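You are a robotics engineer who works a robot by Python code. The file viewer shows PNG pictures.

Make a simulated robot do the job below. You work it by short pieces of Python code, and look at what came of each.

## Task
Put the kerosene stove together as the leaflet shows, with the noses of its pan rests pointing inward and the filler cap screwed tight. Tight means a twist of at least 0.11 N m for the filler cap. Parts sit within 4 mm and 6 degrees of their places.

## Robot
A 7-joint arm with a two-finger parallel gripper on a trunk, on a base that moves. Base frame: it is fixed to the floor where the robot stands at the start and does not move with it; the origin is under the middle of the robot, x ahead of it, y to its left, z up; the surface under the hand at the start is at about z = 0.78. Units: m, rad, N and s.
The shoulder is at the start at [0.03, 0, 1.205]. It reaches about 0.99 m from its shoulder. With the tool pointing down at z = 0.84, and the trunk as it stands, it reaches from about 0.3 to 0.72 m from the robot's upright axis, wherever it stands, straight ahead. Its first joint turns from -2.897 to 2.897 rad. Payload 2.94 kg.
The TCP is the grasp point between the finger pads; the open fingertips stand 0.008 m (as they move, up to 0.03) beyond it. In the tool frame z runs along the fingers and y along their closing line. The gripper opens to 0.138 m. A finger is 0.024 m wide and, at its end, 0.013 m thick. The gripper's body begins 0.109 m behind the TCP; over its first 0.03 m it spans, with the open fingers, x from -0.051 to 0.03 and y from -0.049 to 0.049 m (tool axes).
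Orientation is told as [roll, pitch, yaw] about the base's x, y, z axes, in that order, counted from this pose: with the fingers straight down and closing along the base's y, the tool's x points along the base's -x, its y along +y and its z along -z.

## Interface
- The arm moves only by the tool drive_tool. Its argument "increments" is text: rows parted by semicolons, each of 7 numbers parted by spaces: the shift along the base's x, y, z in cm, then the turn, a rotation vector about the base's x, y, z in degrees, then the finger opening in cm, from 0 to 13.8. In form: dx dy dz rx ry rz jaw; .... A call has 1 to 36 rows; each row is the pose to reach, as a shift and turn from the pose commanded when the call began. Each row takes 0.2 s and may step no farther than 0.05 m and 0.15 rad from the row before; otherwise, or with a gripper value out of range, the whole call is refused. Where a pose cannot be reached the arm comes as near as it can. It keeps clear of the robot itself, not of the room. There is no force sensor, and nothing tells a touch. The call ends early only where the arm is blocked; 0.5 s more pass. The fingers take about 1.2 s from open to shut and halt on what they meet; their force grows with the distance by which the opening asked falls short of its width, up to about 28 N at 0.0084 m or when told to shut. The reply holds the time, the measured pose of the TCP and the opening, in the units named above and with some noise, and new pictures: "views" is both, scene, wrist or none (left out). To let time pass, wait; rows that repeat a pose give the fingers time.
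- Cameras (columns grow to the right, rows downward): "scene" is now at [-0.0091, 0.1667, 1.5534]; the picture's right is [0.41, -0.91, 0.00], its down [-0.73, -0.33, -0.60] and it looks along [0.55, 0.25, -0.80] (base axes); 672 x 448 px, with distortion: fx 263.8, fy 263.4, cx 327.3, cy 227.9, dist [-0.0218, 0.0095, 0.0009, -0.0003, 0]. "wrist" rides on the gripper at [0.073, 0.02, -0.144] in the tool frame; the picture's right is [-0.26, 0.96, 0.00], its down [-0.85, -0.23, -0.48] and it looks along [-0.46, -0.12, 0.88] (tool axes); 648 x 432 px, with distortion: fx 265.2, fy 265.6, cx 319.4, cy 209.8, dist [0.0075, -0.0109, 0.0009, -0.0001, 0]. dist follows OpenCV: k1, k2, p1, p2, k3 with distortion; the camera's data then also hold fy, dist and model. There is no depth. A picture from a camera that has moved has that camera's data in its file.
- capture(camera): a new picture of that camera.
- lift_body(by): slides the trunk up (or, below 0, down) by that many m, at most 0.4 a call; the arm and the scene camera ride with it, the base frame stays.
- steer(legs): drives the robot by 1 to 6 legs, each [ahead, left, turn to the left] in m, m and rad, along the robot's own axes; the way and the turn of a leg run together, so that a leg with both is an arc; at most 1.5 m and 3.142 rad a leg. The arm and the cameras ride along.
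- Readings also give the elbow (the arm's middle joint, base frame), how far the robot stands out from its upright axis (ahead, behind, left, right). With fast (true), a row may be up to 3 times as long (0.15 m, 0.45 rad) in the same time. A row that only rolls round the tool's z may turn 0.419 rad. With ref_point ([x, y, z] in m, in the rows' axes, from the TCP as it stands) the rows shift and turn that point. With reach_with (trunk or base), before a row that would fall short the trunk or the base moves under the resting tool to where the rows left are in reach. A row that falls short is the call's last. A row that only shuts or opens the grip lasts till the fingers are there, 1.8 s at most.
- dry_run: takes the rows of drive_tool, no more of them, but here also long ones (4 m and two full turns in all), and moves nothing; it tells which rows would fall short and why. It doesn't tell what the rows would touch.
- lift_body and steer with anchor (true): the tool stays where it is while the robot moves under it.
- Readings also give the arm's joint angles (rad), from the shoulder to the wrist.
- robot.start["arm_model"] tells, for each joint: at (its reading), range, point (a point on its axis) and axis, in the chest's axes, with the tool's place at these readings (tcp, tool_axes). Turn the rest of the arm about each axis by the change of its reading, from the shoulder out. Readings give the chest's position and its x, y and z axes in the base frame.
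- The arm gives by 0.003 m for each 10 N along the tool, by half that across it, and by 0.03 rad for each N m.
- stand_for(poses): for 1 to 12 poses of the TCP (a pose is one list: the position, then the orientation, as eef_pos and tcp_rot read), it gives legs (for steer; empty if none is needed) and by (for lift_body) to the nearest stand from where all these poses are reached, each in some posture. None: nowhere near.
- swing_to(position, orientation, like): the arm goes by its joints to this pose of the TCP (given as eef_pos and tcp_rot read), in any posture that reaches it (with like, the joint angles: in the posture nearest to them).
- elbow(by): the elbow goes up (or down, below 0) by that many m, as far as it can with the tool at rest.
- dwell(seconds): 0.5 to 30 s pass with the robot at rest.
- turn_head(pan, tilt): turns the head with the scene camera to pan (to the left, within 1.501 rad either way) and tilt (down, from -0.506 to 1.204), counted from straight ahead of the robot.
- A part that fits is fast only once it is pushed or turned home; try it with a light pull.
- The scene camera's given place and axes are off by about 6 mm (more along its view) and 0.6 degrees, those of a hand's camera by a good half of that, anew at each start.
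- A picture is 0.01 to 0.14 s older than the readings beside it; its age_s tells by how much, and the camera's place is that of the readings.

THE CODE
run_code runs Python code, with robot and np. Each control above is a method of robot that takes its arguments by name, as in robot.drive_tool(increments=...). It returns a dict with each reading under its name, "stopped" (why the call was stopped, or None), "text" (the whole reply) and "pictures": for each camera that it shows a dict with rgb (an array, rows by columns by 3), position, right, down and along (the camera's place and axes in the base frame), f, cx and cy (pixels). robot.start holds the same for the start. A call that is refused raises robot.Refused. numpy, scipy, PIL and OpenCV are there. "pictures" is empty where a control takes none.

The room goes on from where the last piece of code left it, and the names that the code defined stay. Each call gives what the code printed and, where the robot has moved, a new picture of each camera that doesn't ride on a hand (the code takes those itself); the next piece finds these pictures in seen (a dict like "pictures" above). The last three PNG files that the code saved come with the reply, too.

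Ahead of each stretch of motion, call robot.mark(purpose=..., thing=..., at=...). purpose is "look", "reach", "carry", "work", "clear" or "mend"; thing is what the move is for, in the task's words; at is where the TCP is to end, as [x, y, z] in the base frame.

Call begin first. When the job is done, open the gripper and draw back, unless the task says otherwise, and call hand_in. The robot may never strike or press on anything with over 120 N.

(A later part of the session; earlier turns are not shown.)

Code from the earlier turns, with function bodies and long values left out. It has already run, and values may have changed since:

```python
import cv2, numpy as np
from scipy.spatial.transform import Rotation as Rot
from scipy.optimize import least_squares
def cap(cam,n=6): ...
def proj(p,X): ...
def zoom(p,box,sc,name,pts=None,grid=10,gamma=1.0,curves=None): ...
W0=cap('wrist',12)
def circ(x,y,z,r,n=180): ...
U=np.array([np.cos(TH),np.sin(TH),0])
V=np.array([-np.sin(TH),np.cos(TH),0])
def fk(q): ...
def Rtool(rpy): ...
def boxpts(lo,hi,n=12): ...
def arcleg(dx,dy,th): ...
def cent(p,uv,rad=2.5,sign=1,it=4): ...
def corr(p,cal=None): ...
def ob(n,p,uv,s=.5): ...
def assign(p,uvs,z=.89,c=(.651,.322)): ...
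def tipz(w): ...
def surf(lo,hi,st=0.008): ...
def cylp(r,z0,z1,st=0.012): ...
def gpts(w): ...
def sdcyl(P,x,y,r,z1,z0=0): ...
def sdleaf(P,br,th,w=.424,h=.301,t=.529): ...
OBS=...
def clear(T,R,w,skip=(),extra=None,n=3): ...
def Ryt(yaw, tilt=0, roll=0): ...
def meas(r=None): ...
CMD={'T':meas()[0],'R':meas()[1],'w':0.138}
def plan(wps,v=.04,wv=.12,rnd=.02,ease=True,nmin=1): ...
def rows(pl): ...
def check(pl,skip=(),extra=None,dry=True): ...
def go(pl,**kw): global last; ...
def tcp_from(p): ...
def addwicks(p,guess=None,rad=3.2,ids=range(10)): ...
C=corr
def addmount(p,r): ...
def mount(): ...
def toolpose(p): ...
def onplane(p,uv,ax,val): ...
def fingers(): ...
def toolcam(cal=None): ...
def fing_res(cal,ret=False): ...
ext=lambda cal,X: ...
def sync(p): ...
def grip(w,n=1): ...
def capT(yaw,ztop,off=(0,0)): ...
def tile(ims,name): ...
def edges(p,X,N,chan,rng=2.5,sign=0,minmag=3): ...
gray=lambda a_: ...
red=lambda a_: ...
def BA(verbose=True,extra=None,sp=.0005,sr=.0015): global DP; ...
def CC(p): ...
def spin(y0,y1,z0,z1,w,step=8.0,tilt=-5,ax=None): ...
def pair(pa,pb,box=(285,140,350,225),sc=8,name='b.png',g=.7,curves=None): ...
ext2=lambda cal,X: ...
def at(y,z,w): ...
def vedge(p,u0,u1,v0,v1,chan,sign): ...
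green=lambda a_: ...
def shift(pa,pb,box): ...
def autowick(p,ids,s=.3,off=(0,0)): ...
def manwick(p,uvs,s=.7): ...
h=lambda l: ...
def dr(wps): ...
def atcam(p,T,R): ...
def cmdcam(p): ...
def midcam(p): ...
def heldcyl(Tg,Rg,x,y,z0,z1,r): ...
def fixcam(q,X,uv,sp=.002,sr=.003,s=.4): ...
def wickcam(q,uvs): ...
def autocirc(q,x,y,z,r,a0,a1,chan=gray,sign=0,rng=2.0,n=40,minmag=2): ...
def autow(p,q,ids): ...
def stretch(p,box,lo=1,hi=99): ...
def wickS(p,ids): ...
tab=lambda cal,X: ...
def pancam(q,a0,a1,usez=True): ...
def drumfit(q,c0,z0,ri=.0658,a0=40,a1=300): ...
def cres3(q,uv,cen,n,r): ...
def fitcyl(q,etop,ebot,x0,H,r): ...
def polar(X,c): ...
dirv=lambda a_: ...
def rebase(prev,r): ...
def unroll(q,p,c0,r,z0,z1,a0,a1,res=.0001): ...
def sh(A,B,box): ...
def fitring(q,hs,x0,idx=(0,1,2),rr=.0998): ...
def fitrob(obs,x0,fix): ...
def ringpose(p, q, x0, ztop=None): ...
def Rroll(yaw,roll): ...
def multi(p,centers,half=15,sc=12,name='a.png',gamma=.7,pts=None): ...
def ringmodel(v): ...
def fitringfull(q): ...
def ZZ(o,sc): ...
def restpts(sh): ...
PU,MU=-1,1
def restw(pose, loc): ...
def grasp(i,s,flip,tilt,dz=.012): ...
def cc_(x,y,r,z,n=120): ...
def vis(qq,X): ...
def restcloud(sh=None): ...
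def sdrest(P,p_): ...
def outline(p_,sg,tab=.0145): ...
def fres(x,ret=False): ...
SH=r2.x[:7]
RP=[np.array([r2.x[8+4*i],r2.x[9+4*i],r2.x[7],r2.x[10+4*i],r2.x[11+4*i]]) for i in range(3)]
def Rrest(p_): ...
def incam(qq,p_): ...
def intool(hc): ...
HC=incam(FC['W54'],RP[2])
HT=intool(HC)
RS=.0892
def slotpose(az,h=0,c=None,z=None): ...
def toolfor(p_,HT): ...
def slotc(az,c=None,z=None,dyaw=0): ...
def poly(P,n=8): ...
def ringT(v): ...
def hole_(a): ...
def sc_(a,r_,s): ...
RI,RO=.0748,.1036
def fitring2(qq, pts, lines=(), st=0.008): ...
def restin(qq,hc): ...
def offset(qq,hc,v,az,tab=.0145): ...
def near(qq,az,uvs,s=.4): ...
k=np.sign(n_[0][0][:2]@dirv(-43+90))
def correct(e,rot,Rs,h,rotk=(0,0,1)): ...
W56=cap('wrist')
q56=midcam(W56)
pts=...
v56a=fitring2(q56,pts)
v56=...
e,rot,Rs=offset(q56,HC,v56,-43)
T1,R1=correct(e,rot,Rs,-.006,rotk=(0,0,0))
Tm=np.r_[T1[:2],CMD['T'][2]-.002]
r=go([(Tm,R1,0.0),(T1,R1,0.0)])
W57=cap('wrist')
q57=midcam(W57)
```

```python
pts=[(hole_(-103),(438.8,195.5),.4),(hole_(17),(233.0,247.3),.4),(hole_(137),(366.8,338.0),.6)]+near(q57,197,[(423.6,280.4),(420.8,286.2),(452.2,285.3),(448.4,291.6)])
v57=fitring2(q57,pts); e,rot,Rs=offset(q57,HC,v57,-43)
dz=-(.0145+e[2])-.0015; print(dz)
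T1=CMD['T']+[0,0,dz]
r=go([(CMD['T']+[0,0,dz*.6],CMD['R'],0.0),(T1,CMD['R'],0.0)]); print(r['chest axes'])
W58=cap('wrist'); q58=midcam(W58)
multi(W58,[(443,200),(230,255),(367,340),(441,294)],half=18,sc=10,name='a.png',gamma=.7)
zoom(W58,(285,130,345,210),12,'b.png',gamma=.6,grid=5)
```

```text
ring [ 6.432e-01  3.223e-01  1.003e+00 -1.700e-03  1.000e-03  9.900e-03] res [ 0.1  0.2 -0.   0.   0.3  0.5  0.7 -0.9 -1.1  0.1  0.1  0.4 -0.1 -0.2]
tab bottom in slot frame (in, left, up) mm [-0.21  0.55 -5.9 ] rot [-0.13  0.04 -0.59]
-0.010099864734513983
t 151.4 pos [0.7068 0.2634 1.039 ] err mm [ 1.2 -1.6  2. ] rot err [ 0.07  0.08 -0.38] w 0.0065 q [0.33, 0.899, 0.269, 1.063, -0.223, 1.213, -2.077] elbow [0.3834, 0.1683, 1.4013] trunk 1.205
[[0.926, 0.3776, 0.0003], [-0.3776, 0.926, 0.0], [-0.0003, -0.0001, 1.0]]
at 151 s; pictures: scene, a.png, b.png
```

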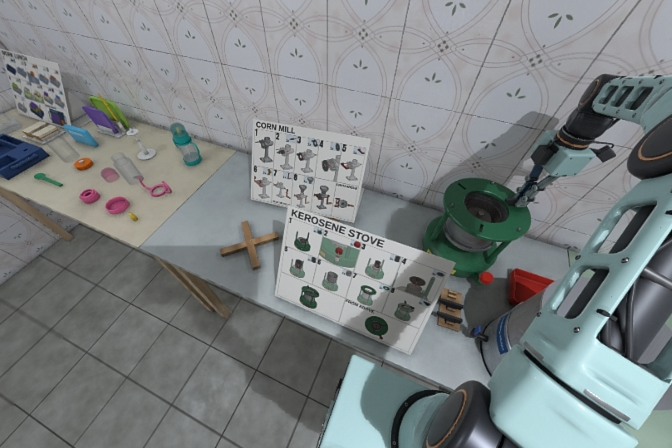

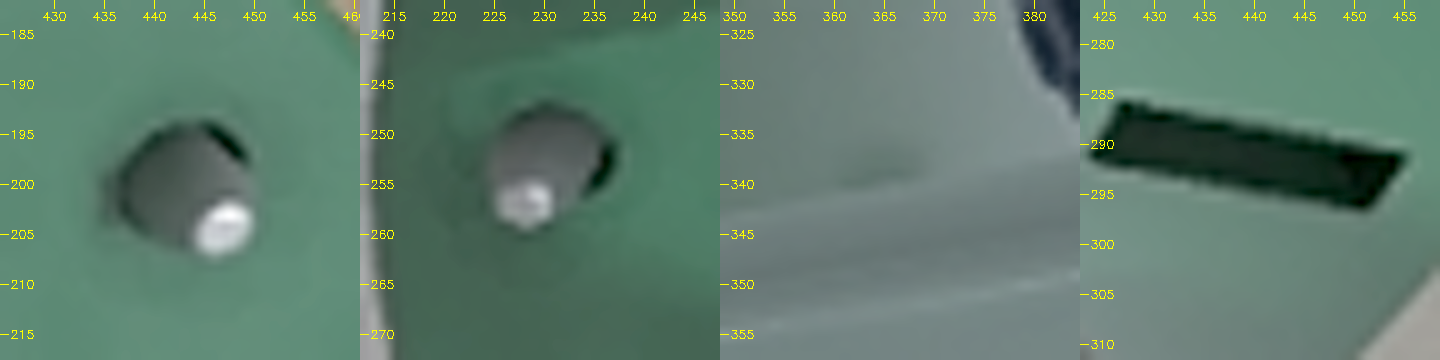

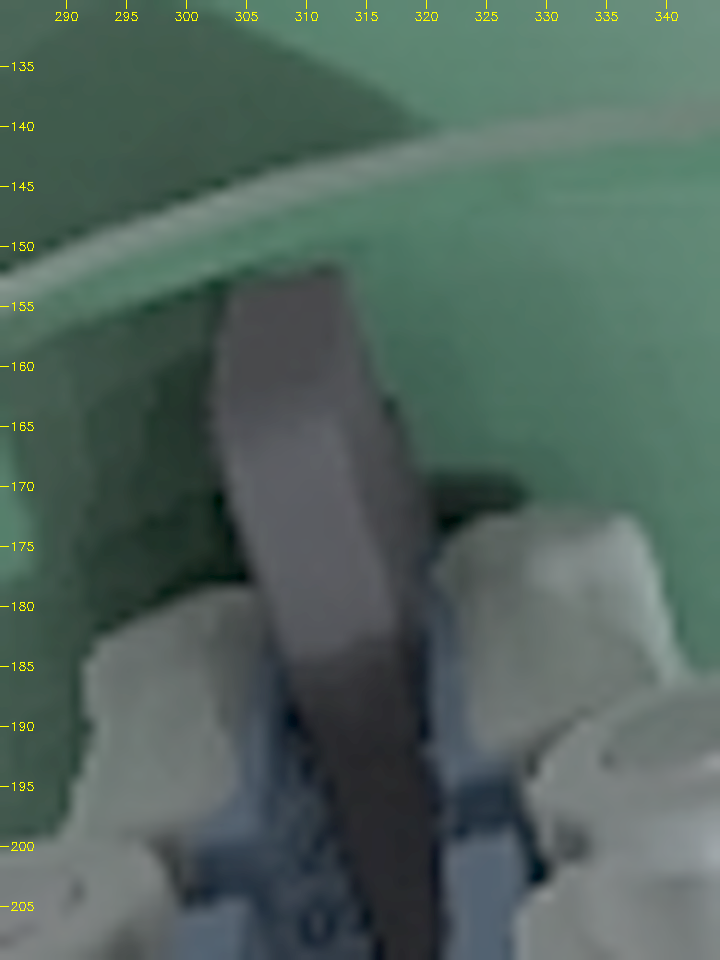

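```python
pts=[(hole_(-103),(443.2,199.7),.4),(hole_(17),(230.9,252.5),.4)]+near(q58,197,[(426.4,285.3),(423.4,291.5),(455.6,290.6),(451.5,297.1)])
v58=fitring2(q58,pts,st=.004); e,rot,Rs=offset(q58,HC,v58,-43)
S58=cap('scene'); zoom(S58,(490,170,550,230),16,'a.png',gamma=.7,grid=5)
pair(W57,W58,box=(295,145,335,185),sc=16,name='b.png',g=.55)
```

```text
ring [ 6.4340e-01  3.2190e-01  1.0016e+00 -1.0000e-04 -1.8000e-03  8.3000e-03] res [-0.3 -0.1  0.1 -0.2  0.8  0.1 -0.8  0.3  0.1  0.5  0.2 -0.5]
tab bottom in slot frame (in, left, up) mm [ -0.31   0.1  -13.05] rot [ 0.06 -0.13 -0.46]
at 151 s; pictures: a.png, b.png
```

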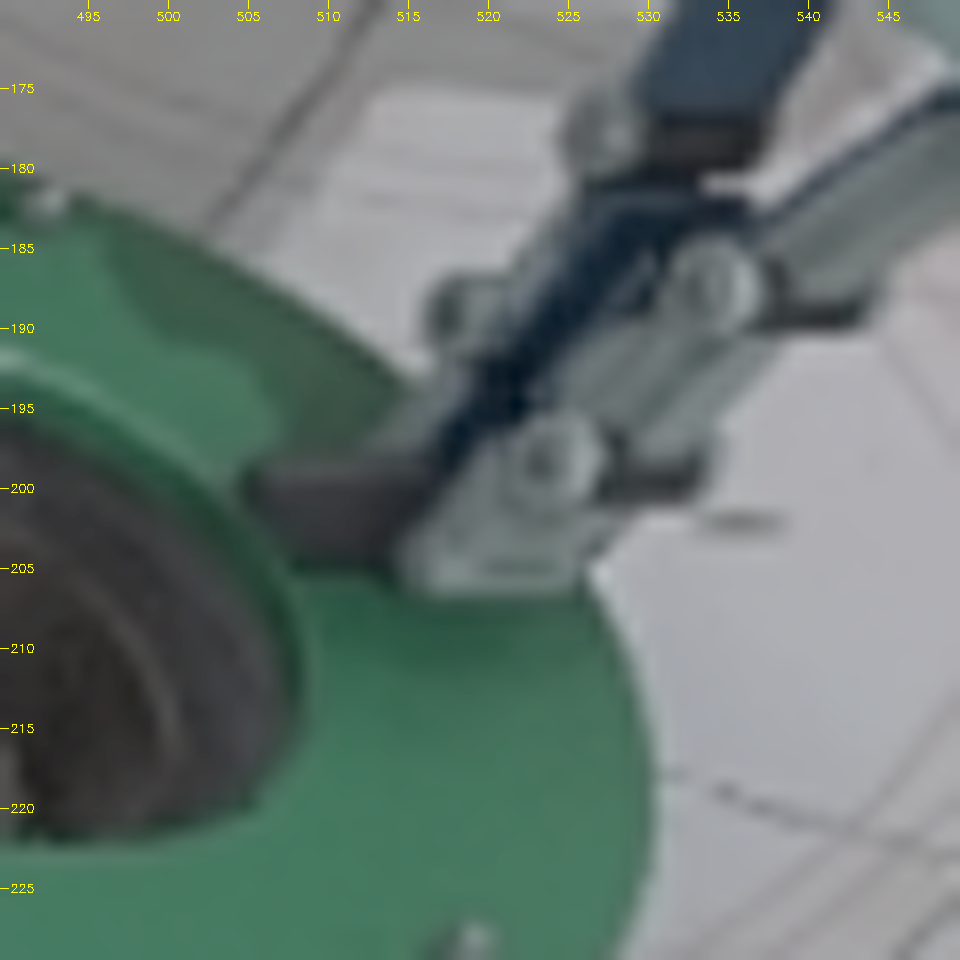

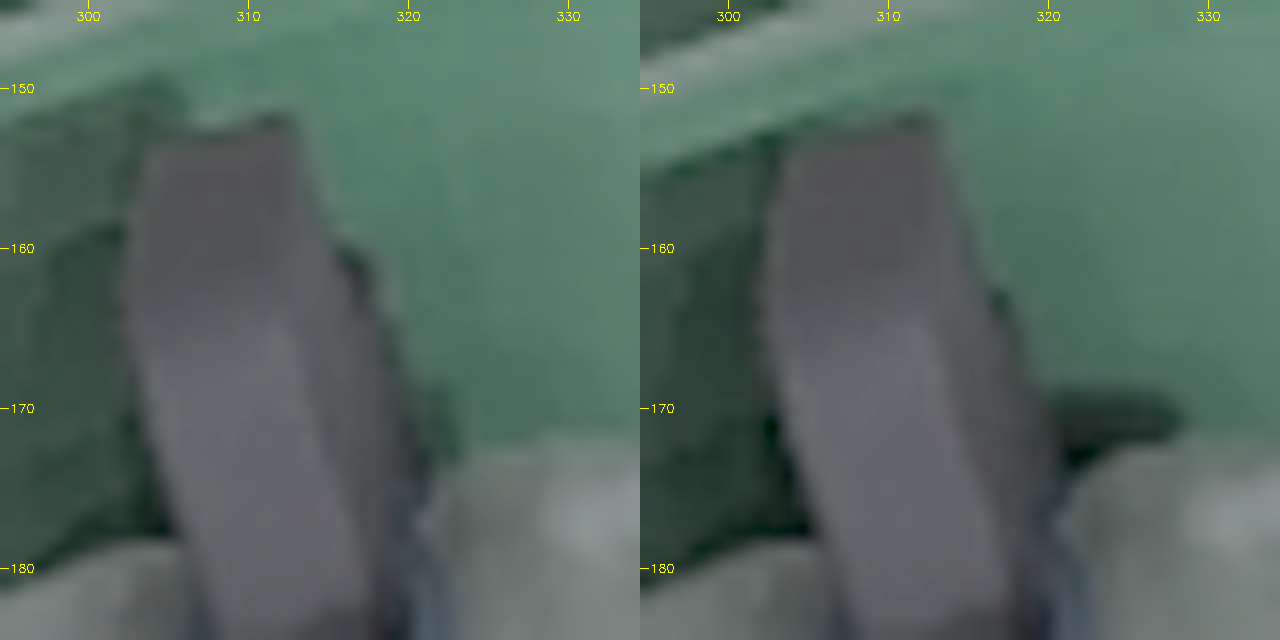

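```python
robot.mark(purpose='clear',thing='pan rest',at=(CMD['T']+[0,0,.035]).tolist())
go([(CMD['T']+[0,0,.003],CMD['R'],0.024)])
W59=cap('wrist'); q59=midcam(W59)
PL={-43:slotpose(-43)}
OBS['pr-43']=lambda P:sdrest(P,PL[-43])
zoom(W59,(250,120,400,280),7,'a.png',gamma=.6,curves=[proj(q59,outline(slotpose(-43,c=v58[:2],z=v58[2]),sg,0)) for sg in (1,-1)])
res=[]
for s in np.arange(-.004,.0161,.002):
    for tilt in np.arange(0,10.1,1):
        T,R=grasp(0,s,0,tilt); c=[clear(T+np.array([0,0,dz]),R,.024,skip=('table','rest0','rest1'),n=1)[0] for dz in np.arange(0,.2,.02)]
        m=min(c); res.append((m[0],round(s,3),tilt,m[1:]))
res.sort(reverse=True); print(res[:8])
```

```text
t 152.2 pos [0.7074 0.2643 1.0407] err mm [ 1.8 -0.7  0.7] rot err [ 0.15  0.01 -0.38] w 0.0238 q [0.332, 0.895, 0.269, 1.065, -0.222, 1.211, -2.077] elbow [0.3798, 0.1688, 1.4053] trunk 1.2049
[(0.0082, np.float64(0.012), np.float64(3.0), ('body', 'leaf')), (0.0082, np.float64(0.002), np.float64(6.0), ('body', 'leaf')), (0.0082, np.float64(-0.002), np.float64(7.0), ('cam', 'filter')), (0.0079, np.float64(0.008), np.float64(4.0), ('cam', 'filter')), (0.0076, np.float64(0.016), np.float64(2.0), ('body', 'leaf')), (0.0076, np.float64(-0.004), np.float64(8.0), ('body', 'leaf')), (0.0075, np.float64(0.006), np.float64(5.0), ('body', 'leaf')), (0.0073, np.float64(0.004), np.float64(5.0), ('cam', 'filter'))]
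at 152 s; pictures: scene, a.png
```

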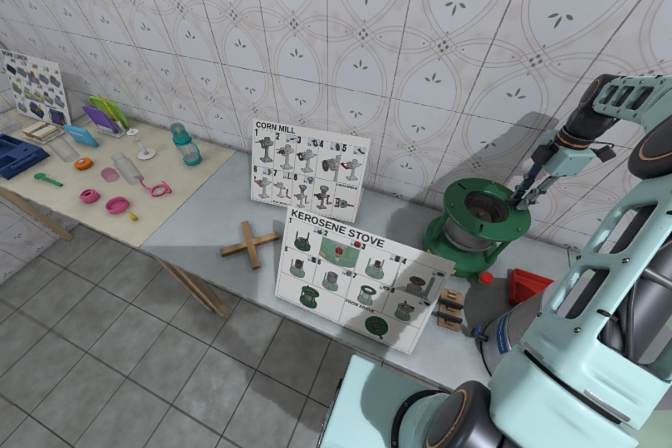

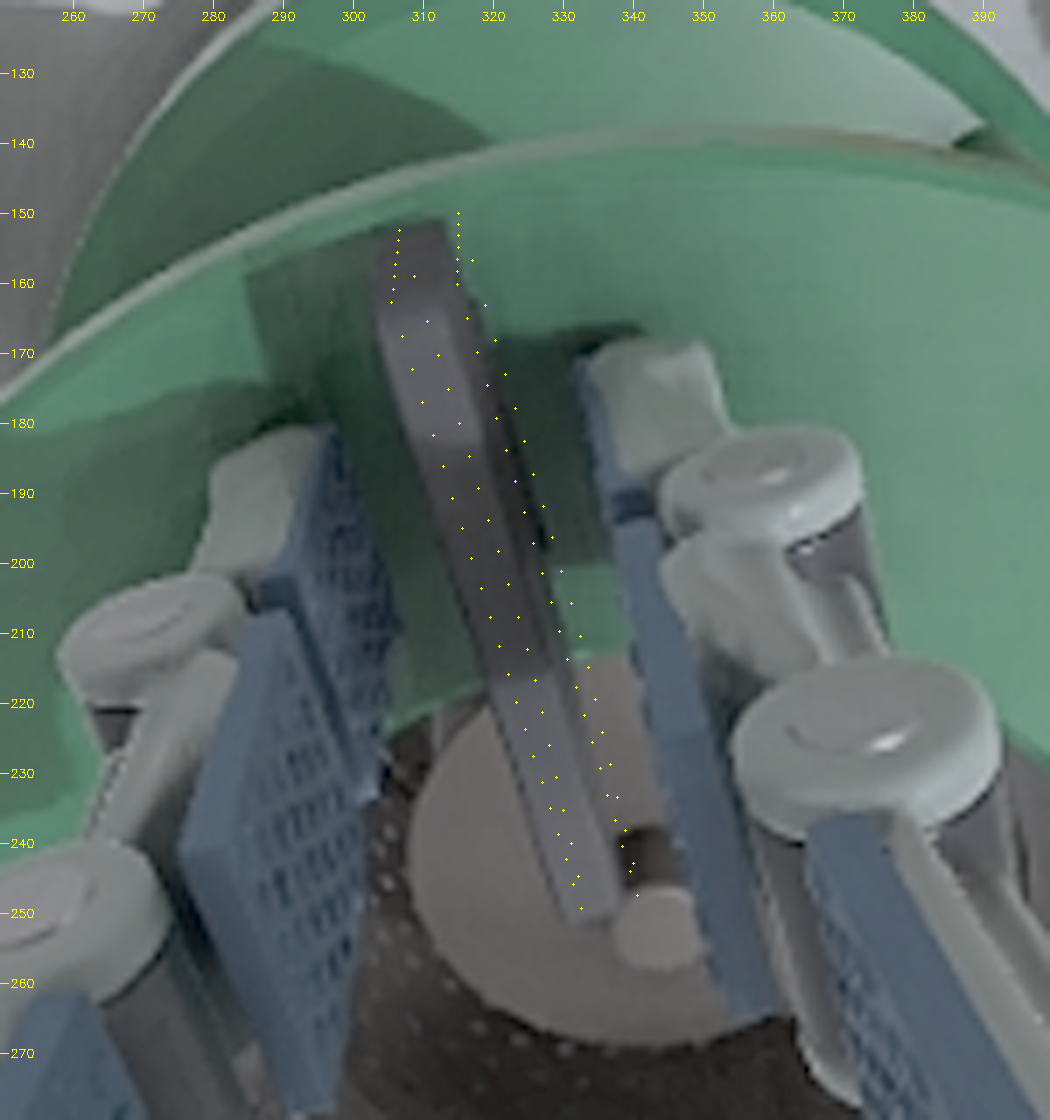

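```python
S59=cap('scene'); qs=C(S59); T,R=meas()
cur=[proj(qs,T+circ(0,0,z_,.046,60)@R.T) for z_ in (-.175,-.21,-.24)]
zoom(S59,(520,60,660,200),7,'a.png',gamma=.7,curves=cur)
Tg,Rg=grasp(0,.005,0,4.5); Tg=Tg+[0,0,.0015]; print(Tg)
T0=CMD['T'].copy()
wps=[(T0+[0,0,.033],None,None,.02),(T0+np.r_[-.04*U[:2],.04],None,None),(np.r_[Tg[:2]+.085*U[:2],1.065],Rg,None),(np.r_[Tg[:2]+.02*U[:2],1.0],Rg,None),(Tg+[0,0,.09],Rg,None,.035),(Tg+[0,0,.03],Rg,None,.03),(Tg,Rg,None,.018)]
pl=plan(wps); check(pl,skip=('table',))
for T,R,w in pl: print(T.round(3),clear(T,R,w,skip=('table',),n=3))
```

```text
[0.39714464 0.21232778 0.83692783]
rows 17 clear [((0.0066, 14), ('cam', 'filter')), ((0.0071, 16), ('fing', 'rest1')), ((0.009, 0), ('tip', 'pr-43')), ((0.009, 15), ('tip', 'rest0')), ((0.0102, 14), ('body', 'leaf'))]
every row is in reach
[0.706 0.265 1.049] [(0.009, 'tip', 'pr-43'), (0.0168, 'tip', 'ring'), (0.0214, 'fing', 'pr-43')]
[0.702 0.263 1.066] [(0.0136, 'tip', 'pr-43'), (0.0339, 'tip', 'ring'), (0.0369, 'fing', 'pr-43')]
[0.68  0.256 1.076] [(0.0229, 'tip', 'pr-43'), (0.0444, 'tip', 'ring'), (0.0469, 'fing', 'pr-43')]
[0.643 0.249 1.078] [(0.0356, 'tip', 'pr-43'), (0.0372, 'tip', 'legs'), (0.0456, 'tip', 'ring')]
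[0.603 0.248 1.075] [(0.0388, 'tip', 'legs'), (0.0426, 'tip', 'ring'), (0.0536, 'tip', 'drumP')]
[0.562 0.247 1.072] [(0.0393, 'tip', 'ring'), (0.0493, 'tip', 'legs'), (0.0524, 'tip', 'drumP')]
[0.522 0.246 1.069] [(0.0362, 'tip', 'ring'), (0.0598, 'fing', 'ring'), (0.0674, 'tip', 'drumP')]
[0.484 0.244 1.062] [(0.048, 'tip', 'ring'), (0.0598, 'fing', 'ring'), (0.0749, 'fing', 'leaf')]
[0.455 0.236 1.042] [(0.0638, 'fing', 'leaf'), (0.0657, 'fing', 'ring'), (0.0668, 'tip', 'leaf')]
[0.43  0.226 1.014] [(0.0602, 'fing', 'leaf'), (0.0649, 'tip', 'leaf'), (0.0789, 'fing', 'filter')]
[0.412 0.219 0.983] [(0.0495, 'body', 'leaf'), (0.0563, 'fing', 'leaf'), (0.0636, 'tip', 'leaf')]
[0.403 0.215 0.949] [(0.0203, 'body', 'leaf'), (0.0492, 'cam', 'filter'), (0.053, 'fing', 'leaf')]
[0.398 0.213 0.917] [(0.0134, 'body', 'leaf'), (0.0224, 'cam', 'filter'), (0.0515, 'fing', 'leaf')]
[0.397 0.212 0.887] [(0.0099, 'cam', 'filter'), (0.011, 'body', 'leaf'), (0.0338, 'tip', 'rest0')]
[0.397 0.212 0.863] [(0.0066, 'cam', 'filter'), (0.0102, 'body', 'leaf'), (0.0123, 'tip', 'rest0')]
[0.397 0.212 0.845] [(0.0066, 'cam', 'filter'), (0.009, 'tip', 'rest0'), (0.0102, 'body', 'leaf')]
[0.397 0.212 0.837] [(0.0066, 'cam', 'filter'), (0.0071, 'fing', 'rest1'), (0.009, 'tip', 'rest0')]
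at 152 s; pictures: scene, a.png
```

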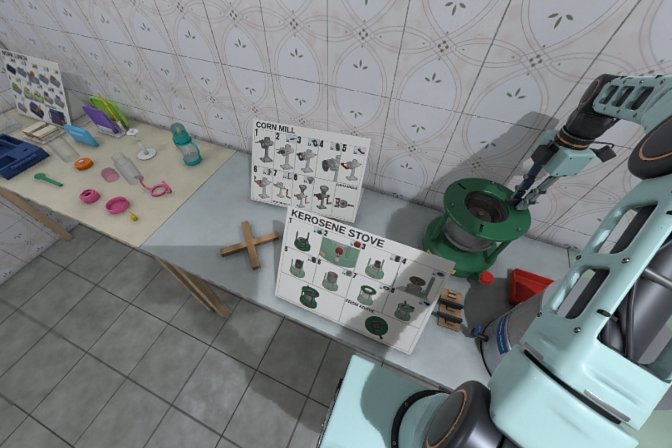

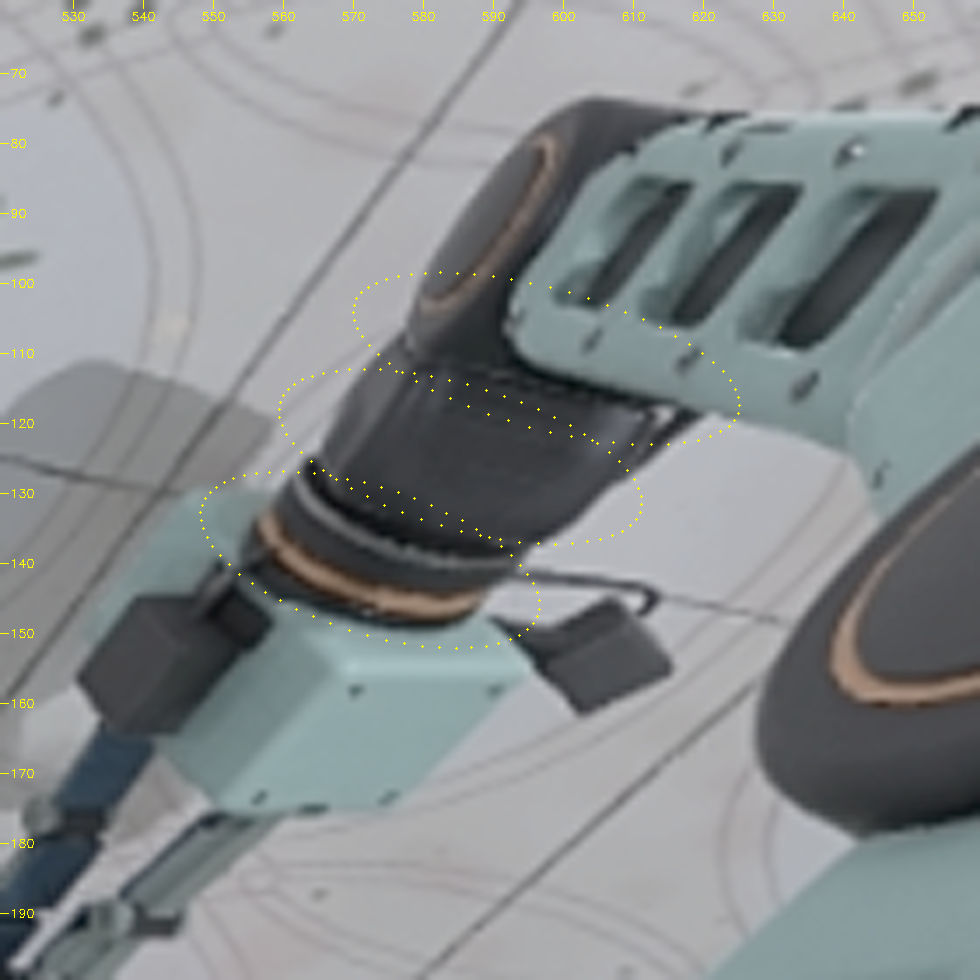

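```python
robot.mark(purpose='reach',thing='pan rest',at=Tg.tolist())
go(pl)
W60=cap('wrist'); q60=midcam(W60)
zoom(W60,(0,0,648,432),2,'a.png',grid=50)
zoom(W60,(220,130,380,290),7,'b.png',gamma=.6,curves=[proj(q60,outline(RP[i],sg)) for i in (0,1) for sg in (1,-1)])
```

```text
t 156.0 pos [0.3983 0.2116 0.8358] err mm [ 1.2 -0.7 -1.1] rot err [ 0.21  0.16 -0.21] w 0.0238 q [0.045, 0.717, -0.068, 2.358, -0.461, 0.061, -1.269] elbow [0.3316, 0.2304, 1.4519] trunk 1.2049
at 156 s; pictures: scene, a.png, b.png
```

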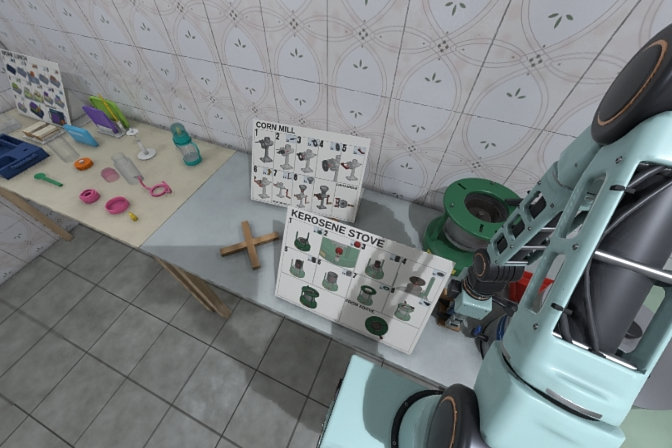

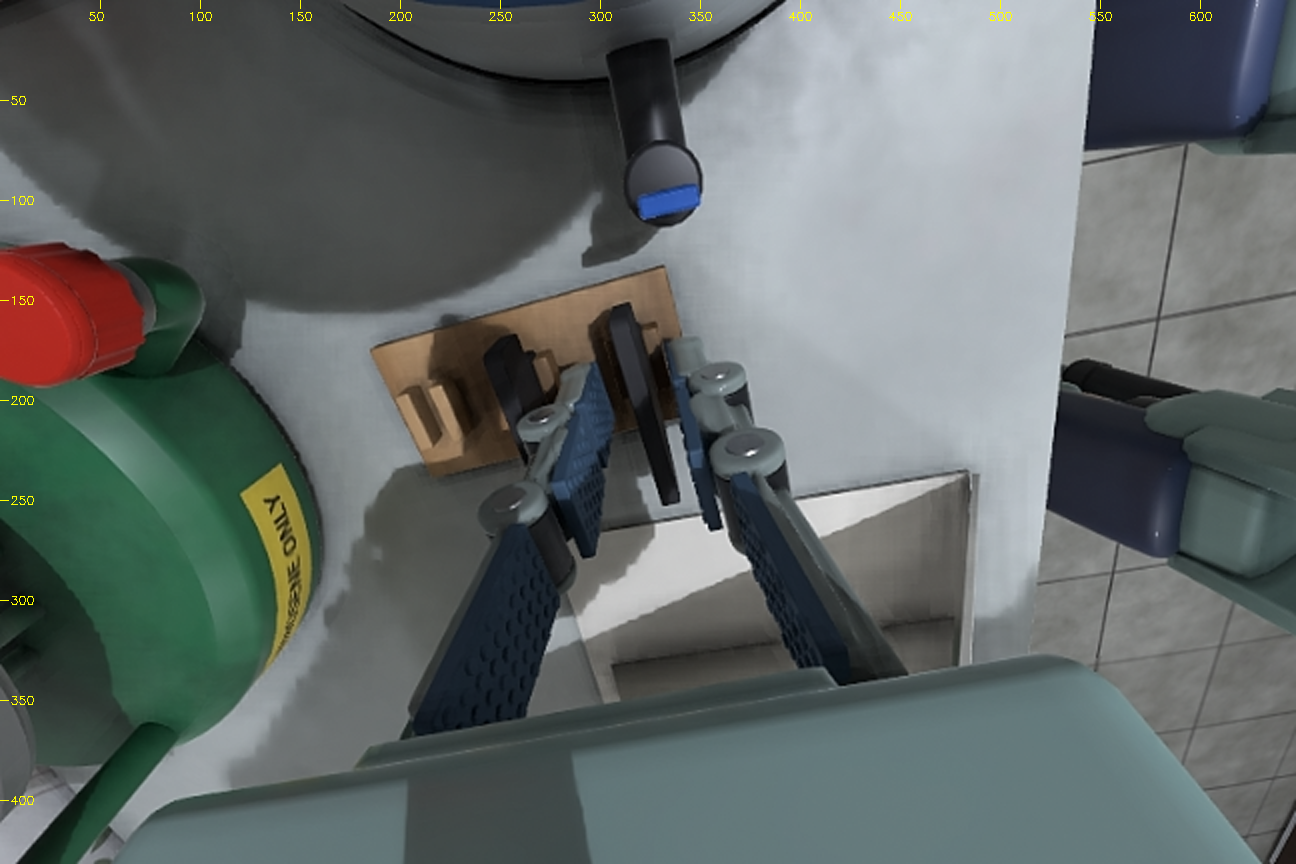

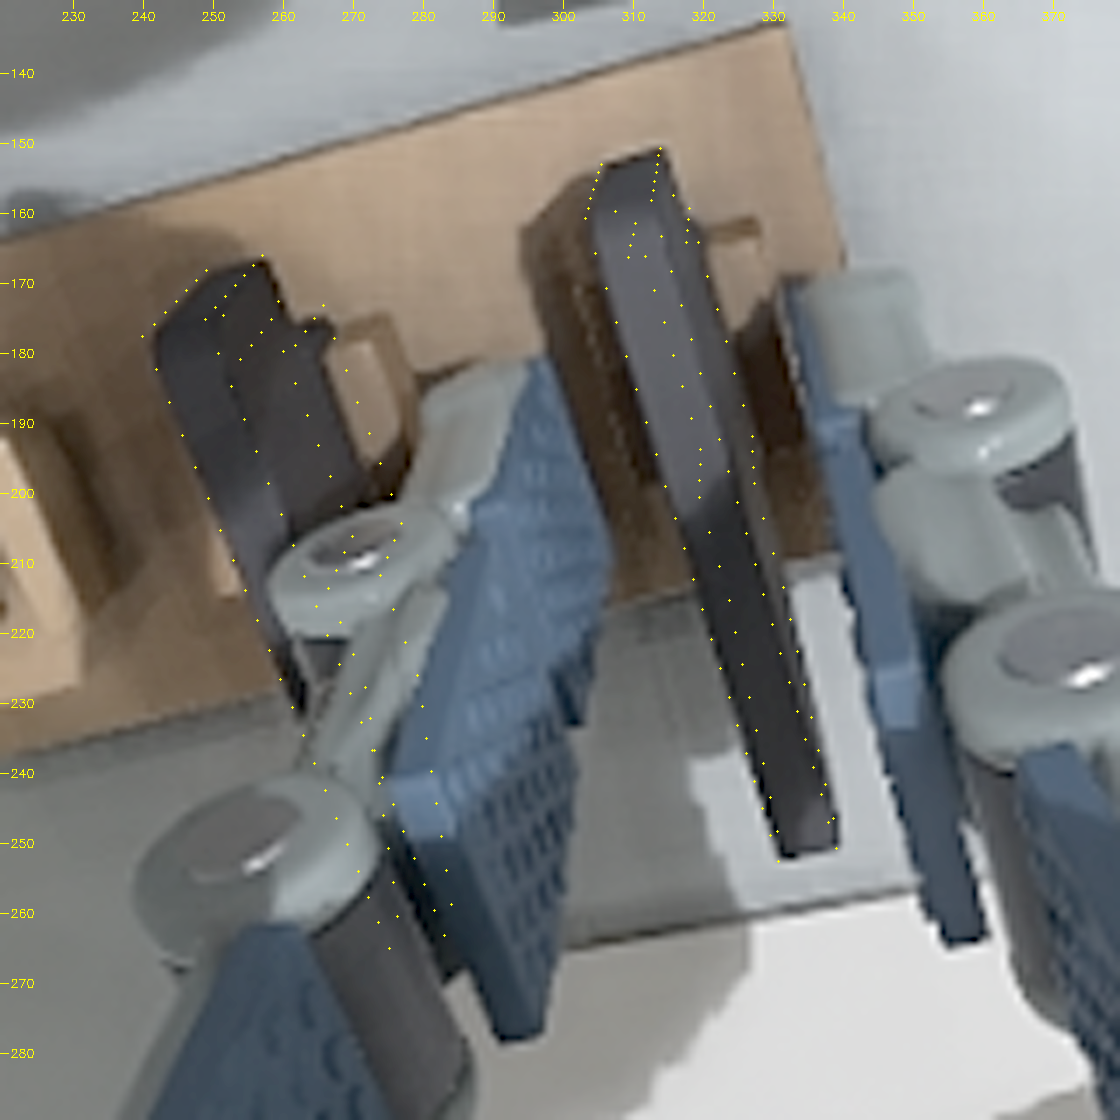

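```python
go([(CMD['T'],CMD['R'],0.0)])
W61=cap('wrist'); q61=midcam(W61)
print(shift(W60,W61,(185,160,240,240)),shift(W60,W61,(300,50,360,120)))
pair(W60,W61,box=(295,143,335,183),sc=16,name='b.png',g=.55)
zoom(W60,(0,105,130,215),9,'a.png',gamma=.7)
zoom(W60,(320,235,350,260),24,'c.png',gamma=.6,grid=5)
```

```text
t 156.7 pos [0.398  0.2113 0.8357] err mm [ 0.9 -1.  -1.2] rot err [ 0.21  0.16 -0.21] w 0.0071 q [0.045, 0.717, -0.07, 2.36, -0.461, 0.061, -1.269] elbow [0.3316, 0.2304, 1.4519] trunk 1.2049
(array([-0.37,  0.66]), 0.993) (array([-0.49,  0.79]), 0.995)
at 157 s; pictures: scene, b.png, a.png, c.png
```

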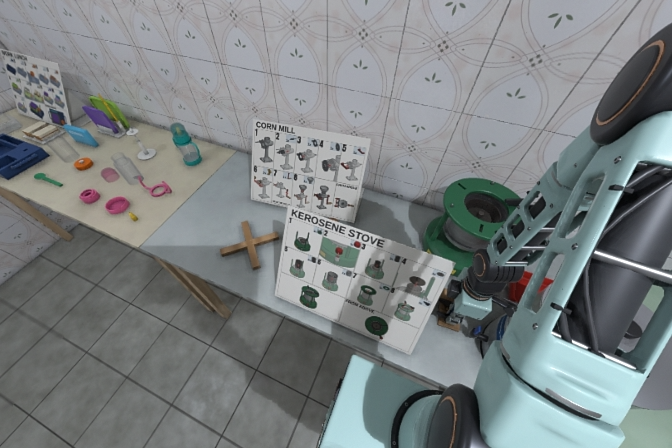

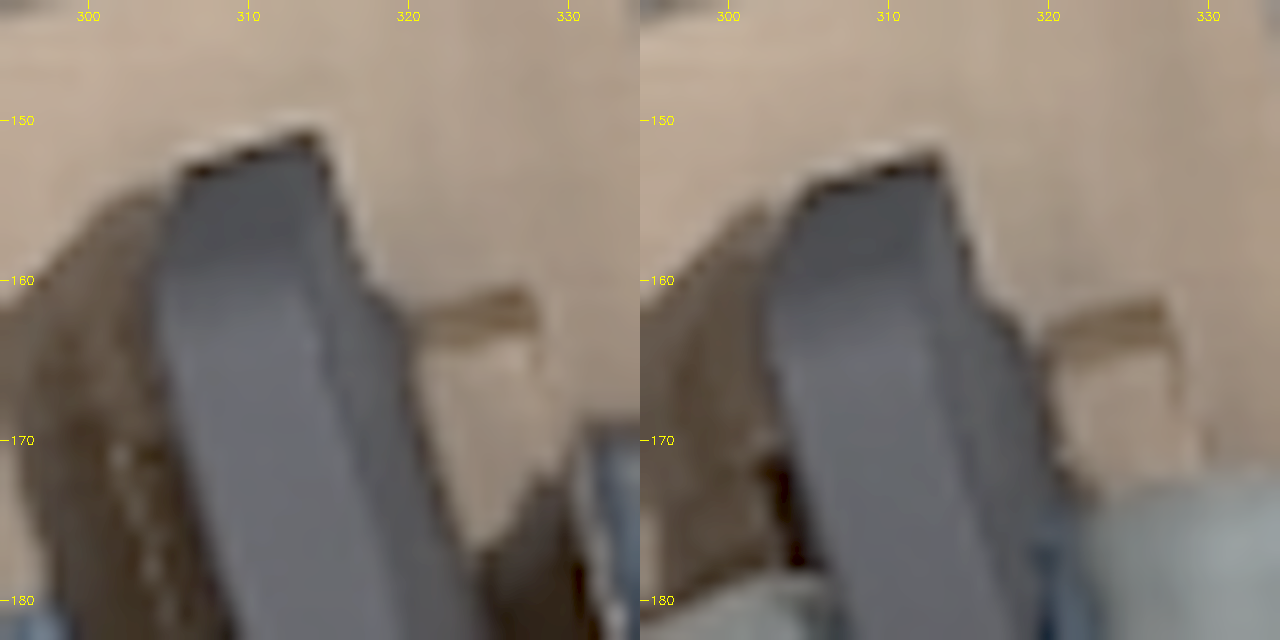

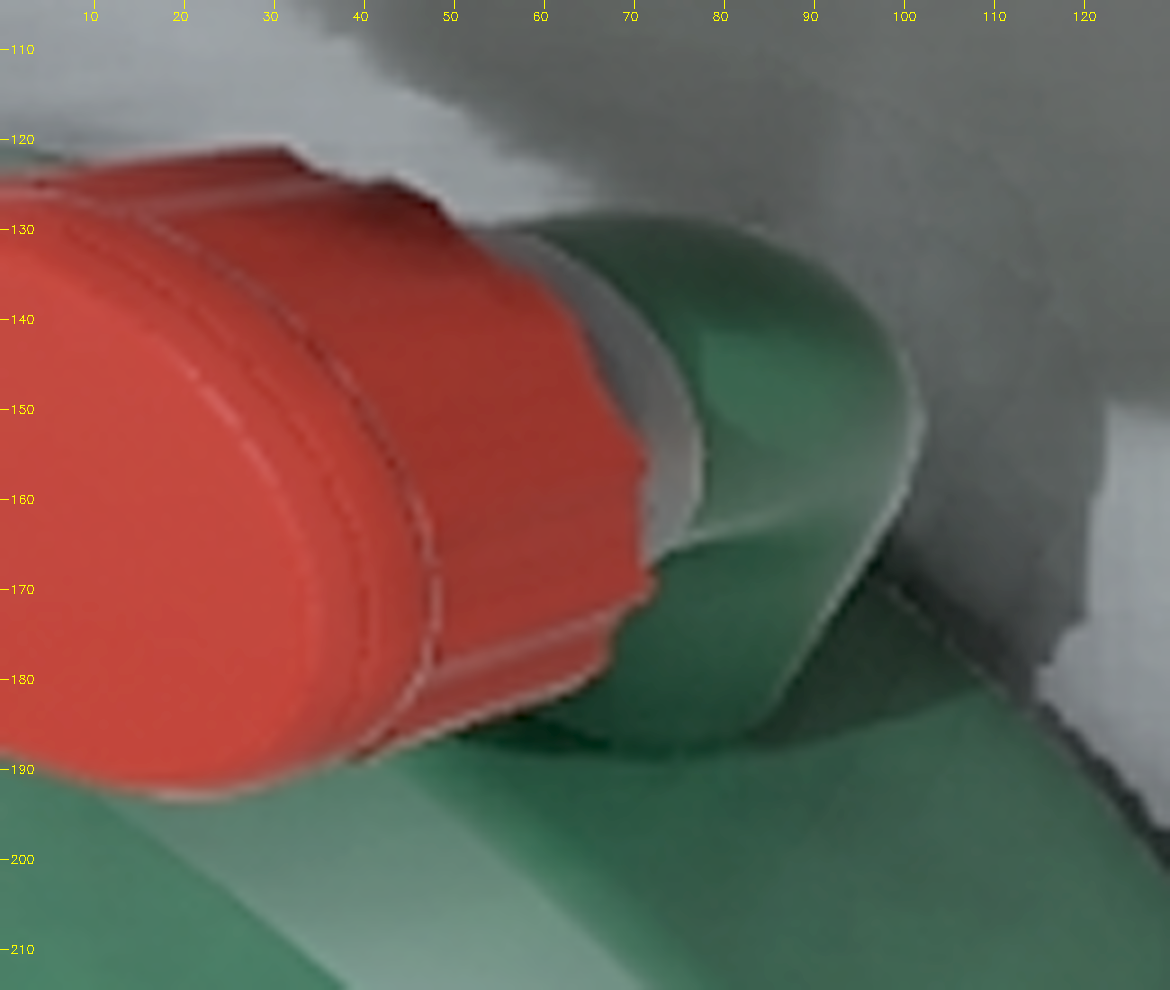

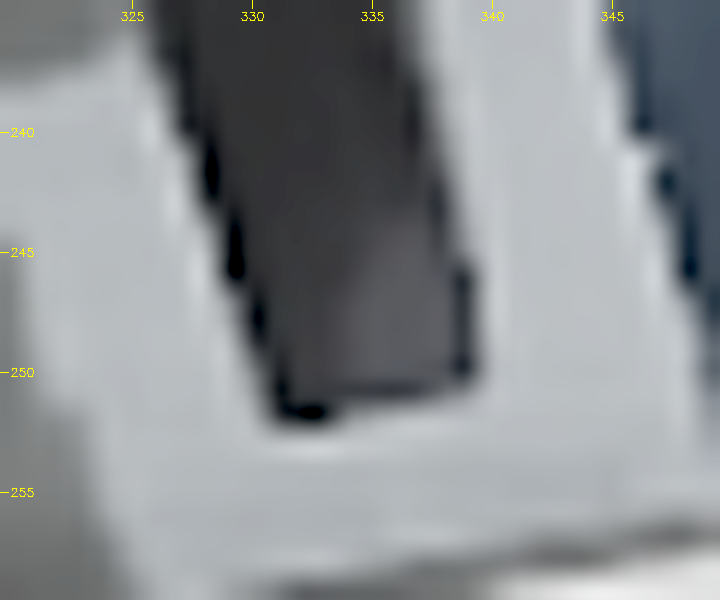

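```python
Pp=restpts(SH)
X=[restw(RP[0],Pp[k_])[0] for k_ in (('hb',PU),('hb',MU),('nt',PU),('nt',MU))]+[restw(RP[1],Pp[('hb',MU)])[0],restw(RP[1],Pp[('tr',MU)])[0]]
uv=[(305.6,152.7),(314.6,150.3),(330.7,252.4),(339.5,250.8),(257.3,166.0),(260.7,175.0)]
print((proj(q60,np.array(X))-uv).round(1))
q60f=fixcam(q60,X,uv,sp=.0015,sr=.004)
HC1=HC; HT1=HT
def heldfix(hc,heel,nrm):
    t,R=hc; a=np.cross(R[:,1],nrm*np.sign(R[:,1]@nrm)); R=Rot.from_rotvec(a).as_matrix()@R
    cam=dict(W0); cam['position']=np.zeros(3); cam['right'],cam['down'],cam['along']=np.eye(3)
    Lh=np.array([[SH[0],sg*SH[6]/2,-SH[5]] for sg in (1,-1)])
    def f(d):
        pr=proj(cam,t+R@[d[0],d[1],0]+Lh@R.T); pr=pr[np.argsort(pr[:,0])]; return (pr-np.array(heel)).ravel()
    r_=least_squares(f,[0,0],x_scale=1e-3); print('turn',np.degrees(a).round(2),'shift',(r_.x*1000).round(2),'res',r_.fun.round(2)); return t+R@[r_.x[0],r_.x[1],0],R
HC=heldfix(incam(q60f,RP[0]),[(304.6,153.9),(313.4,151.7)],HC1[1][:,1]); HT=intool(HC); print(HT[0].round(4)); print(HT[1].round(4))
cR=np.array([.6435,.3222]); 
Th,Rh=toolfor(slotpose(197+.4,.0145+.007,c=cR,z=1.003),HT); print(Th,Rot.from_matrix(Rh@Ryt(17,4.5).T).as_rotvec(degrees=True))
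held=HT[0]+restcloud()@HT[1].T
T0=CMD['T'].copy(); Rg=CMD['R']
wps=[(T0+[0,0,.03],None,None,.018),(T0+[0,0,.10],None,None,.035),(np.r_[T0[:2]+.02*U[:2]-.005*V[:2],1.0],None,None),(np.r_[T0[:2]+.075*U[:2]-.01*V[:2],1.075],Ryt(88,4.5),None),(np.r_[Th[:2]-.02*U[:2],1.088],Ryt(30,4.5),None),(Th+[0,0,.015],Rh,None,.025),(Th,Rh,None,.012)]
pl=plan(wps); check(pl,skip=('table','rest0'),extra=held)
for T,R,w in pl: print(T.round(3),clear(T,R,.007,skip=('table','rest0'),extra=held,n=2))
```

```text
[[-0.2  0.2]
 [-0.8  0.4]
 [ 0.   0.2]
 [-0.5 -0. ]
 [-0.3  0. ]
 [ 1.   3.9]]
fixcam [ 0.2  0.6 -0.9] [ 1.1 -1.2  5.7] res 2.82
turn [-0.08 -0.02 -0.64] shift [ 1.09 -0.71] res [ 0.18  0.07 -0.18 -0.07]
[0.005  0.0005 0.0124]
[[-0.9972  0.0056  0.0744]
 [ 0.0059  1.      0.0044]
 [-0.0744  0.0049 -0.9972]]
[0.56415952 0.29674108 1.05901532] [ 0.31174471 -0.1489128   0.05983295]
rows 23 clear [((0.0066, 0), ('cam', 'filter')), ((0.0075, 22), ('held', 'ring')), ((0.0102, 0), ('body', 'leaf')), ((0.0195, 22), ('held', 'drumP')), ((0.0216, 0), ('fing', 'rest1'))]
every row is in reach
[0.397 0.212 0.844] [(0.0066, 'cam', 'filter'), (0.0102, 'body', 'leaf')]
[0.397 0.212 0.862] [(0.0066, 'cam', 'filter'), (0.0102, 'body', 'leaf')]
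[0.397 0.212 0.888] [(0.0104, 'cam', 'filter'), (0.0113, 'body', 'leaf')]
[0.398 0.212 0.921] [(0.0139, 'body', 'leaf'), (0.0251, 'cam', 'filter')]
[0.404 0.213 0.956] [(0.0262, 'body', 'leaf'), (0.0381, 'held', 'leaf')]
[0.416 0.215 0.991] [(0.0406, 'held', 'leaf'), (0.059, 'body', 'leaf')]
[0.428 0.219 1.014] [(0.0423, 'held', 'leaf'), (0.0651, 'fing', 'leaf')]
[0.44  0.223 1.033] [(0.0478, 'held', 'leaf'), (0.0641, 'fing', 'leaf')]
[0.453 0.227 1.05 ] [(0.0587, 'held', 'leaf'), (0.064, 'fing', 'leaf')]
[0.466 0.231 1.067] [(0.0663, 'fing', 'leaf'), (0.0728, 'held', 'leaf')]
[0.476 0.236 1.075] [(0.0695, 'fing', 'leaf'), (0.0699, 'tip', 'ring')]
[0.484 0.243 1.077] [(0.062, 'held', 'ring'), (0.0637, 'tip', 'ring')]
[0.493 0.249 1.079] [(0.0531, 'held', 'ring'), (0.0584, 'tip', 'ring')]
[0.502 0.256 1.08 ] [(0.0447, 'held', 'ring'), (0.0545, 'tip', 'ring')]
[0.51  0.262 1.082] [(0.0384, 'held', 'ring'), (0.0525, 'tip', 'ring')]
[0.519 0.269 1.083] [(0.0344, 'held', 'ring'), (0.0522, 'tip', 'ring')]
[0.527 0.275 1.085] [(0.0334, 'held', 'ring'), (0.0535, 'tip', 'ring')]
[0.536 0.282 1.086] [(0.0348, 'held', 'ring'), (0.055, 'tip', 'ring')]
[0.545 0.288 1.086] [(0.0347, 'held', 'ring'), (0.0529, 'held', 'drumP')]
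[0.554 0.293 1.081] [(0.0298, 'held', 'ring'), (0.0441, 'held', 'drumP')]
[0.562 0.296 1.074] [(0.022, 'held', 'ring'), (0.0342, 'held', 'drumP')]
[0.564 0.297 1.064] [(0.0123, 'held', 'ring'), (0.0241, 'held', 'drumP')]
[0.564 0.297 1.059] [(0.0075, 'held', 'ring'), (0.0195, 'held', 'drumP')]
at 157 s; pictures: scene
```

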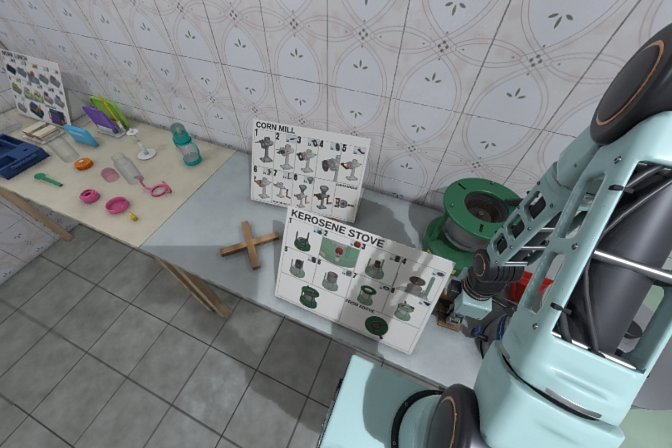

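```python
q60f=fixcam(q60,X[:5],uv[:5],sp=.0015,sr=.004)
HC=heldfix(incam(q60f,RP[0]),[(304.6,153.9),(313.4,151.7)],HC1[1][:,1]); HT=intool(HC); print(HT[0].round(4)); print(HT[1].round(4))
Th,Rh=toolfor(slotpose(197+.4,.0145+.007,c=cR,z=1.003),HT); held=HT[0]+restcloud()@HT[1].T
wps=[(T0+[0,0,.03],None,None,.018),(T0+[0,0,.10],None,None,.035),(np.r_[T0[:2]+.012*U[:2]-.005*V[:2],.975],None,None),(np.r_[T0[:2]+.07*U[:2]-.01*V[:2],1.07],Ryt(76,4.5),None),(np.r_[Th[:2]-.02*U[:2],1.084],Ryt(27,4.5),None),(Th+[0,0,.015],Rh,None,.025),(Th,Rh,None,.012)]
pl=plan(wps,wv=.14); check(pl,skip=('table','rest0'),extra=held); check(pl[4:-3],skip=('table','rest0'),extra=held,dry=False)
robot.mark(purpose='carry',thing='pan rest',at=(Th-[0,0,.0215]).tolist())
go(pl); OBS.pop('rest0')
W62=cap('wrist'); q62=midcam(W62)
zoom(W62,(0,0,648,432),2,'a.png',grid=50,curves=[proj(q62,poly(slotc(a,cR,1.003,.4))) for a in (-43,77,197)])
zoom(W62,(298,148,330,180),28,'b.png',gamma=.6,grid=2)
hs=proj(q62,np.array([np.r_[cR,1.003]+hole_(a) for a in (-103,17,137)]+[np.r_[cR,1.003]+sc_(77,RS,0)])); print(hs.round(0))
multi(W62,hs,half=18,sc=10,name='c.png',gamma=.7)
```

```text
fixcam [ 0.2  0.2 -0.1] [0.1 0.2 0.9] res 0.38
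turn [-0.07 -0.09 -0.36] shift [ 0.61 -0.69] res [ 0.2   0.07 -0.2  -0.07]
[0.0048 0.0004 0.0132]
[[-0.9972  0.0056  0.0751]
 [ 0.0059  1.      0.0044]
 [-0.0751  0.0049 -0.9972]]
rows 20 clear [((0.0066, 0), ('cam', 'filter')), ((0.0075, 19), ('held', 'ring')), ((0.0102, 0), ('body', 'leaf')), ((0.0195, 19), ('held', 'drumP')), ((0.0216, 0), ('fing', 'rest1'))]
every row is in reach
rows 13 clear [((0.0276, 0), ('body', 'leaf')), ((0.0288, 10), ('held', 'ring')), ((0.039, 0), ('held', 'leaf')), ((0.0456, 12), ('held', 'drumP')), ((0.0495, 10), ('tip', 'ring'))]
t 161.1 pos [0.5652 0.297  1.0579] err mm [ 1.2  0.2 -1.8] rot err [ 0.28 -0.22 -0.13] w 0.0071 q [0.045, 0.543, -0.052, 1.616, 0.04, 1.054, -0.021] elbow [0.2844, 0.2137, 1.4963] trunk 1.2039
[[237. 241.]
 [366. 340.]
 [435. 193.]
 [434. 285.]]
at 161 s; pictures: scene, a.png, b.png, c.png
```

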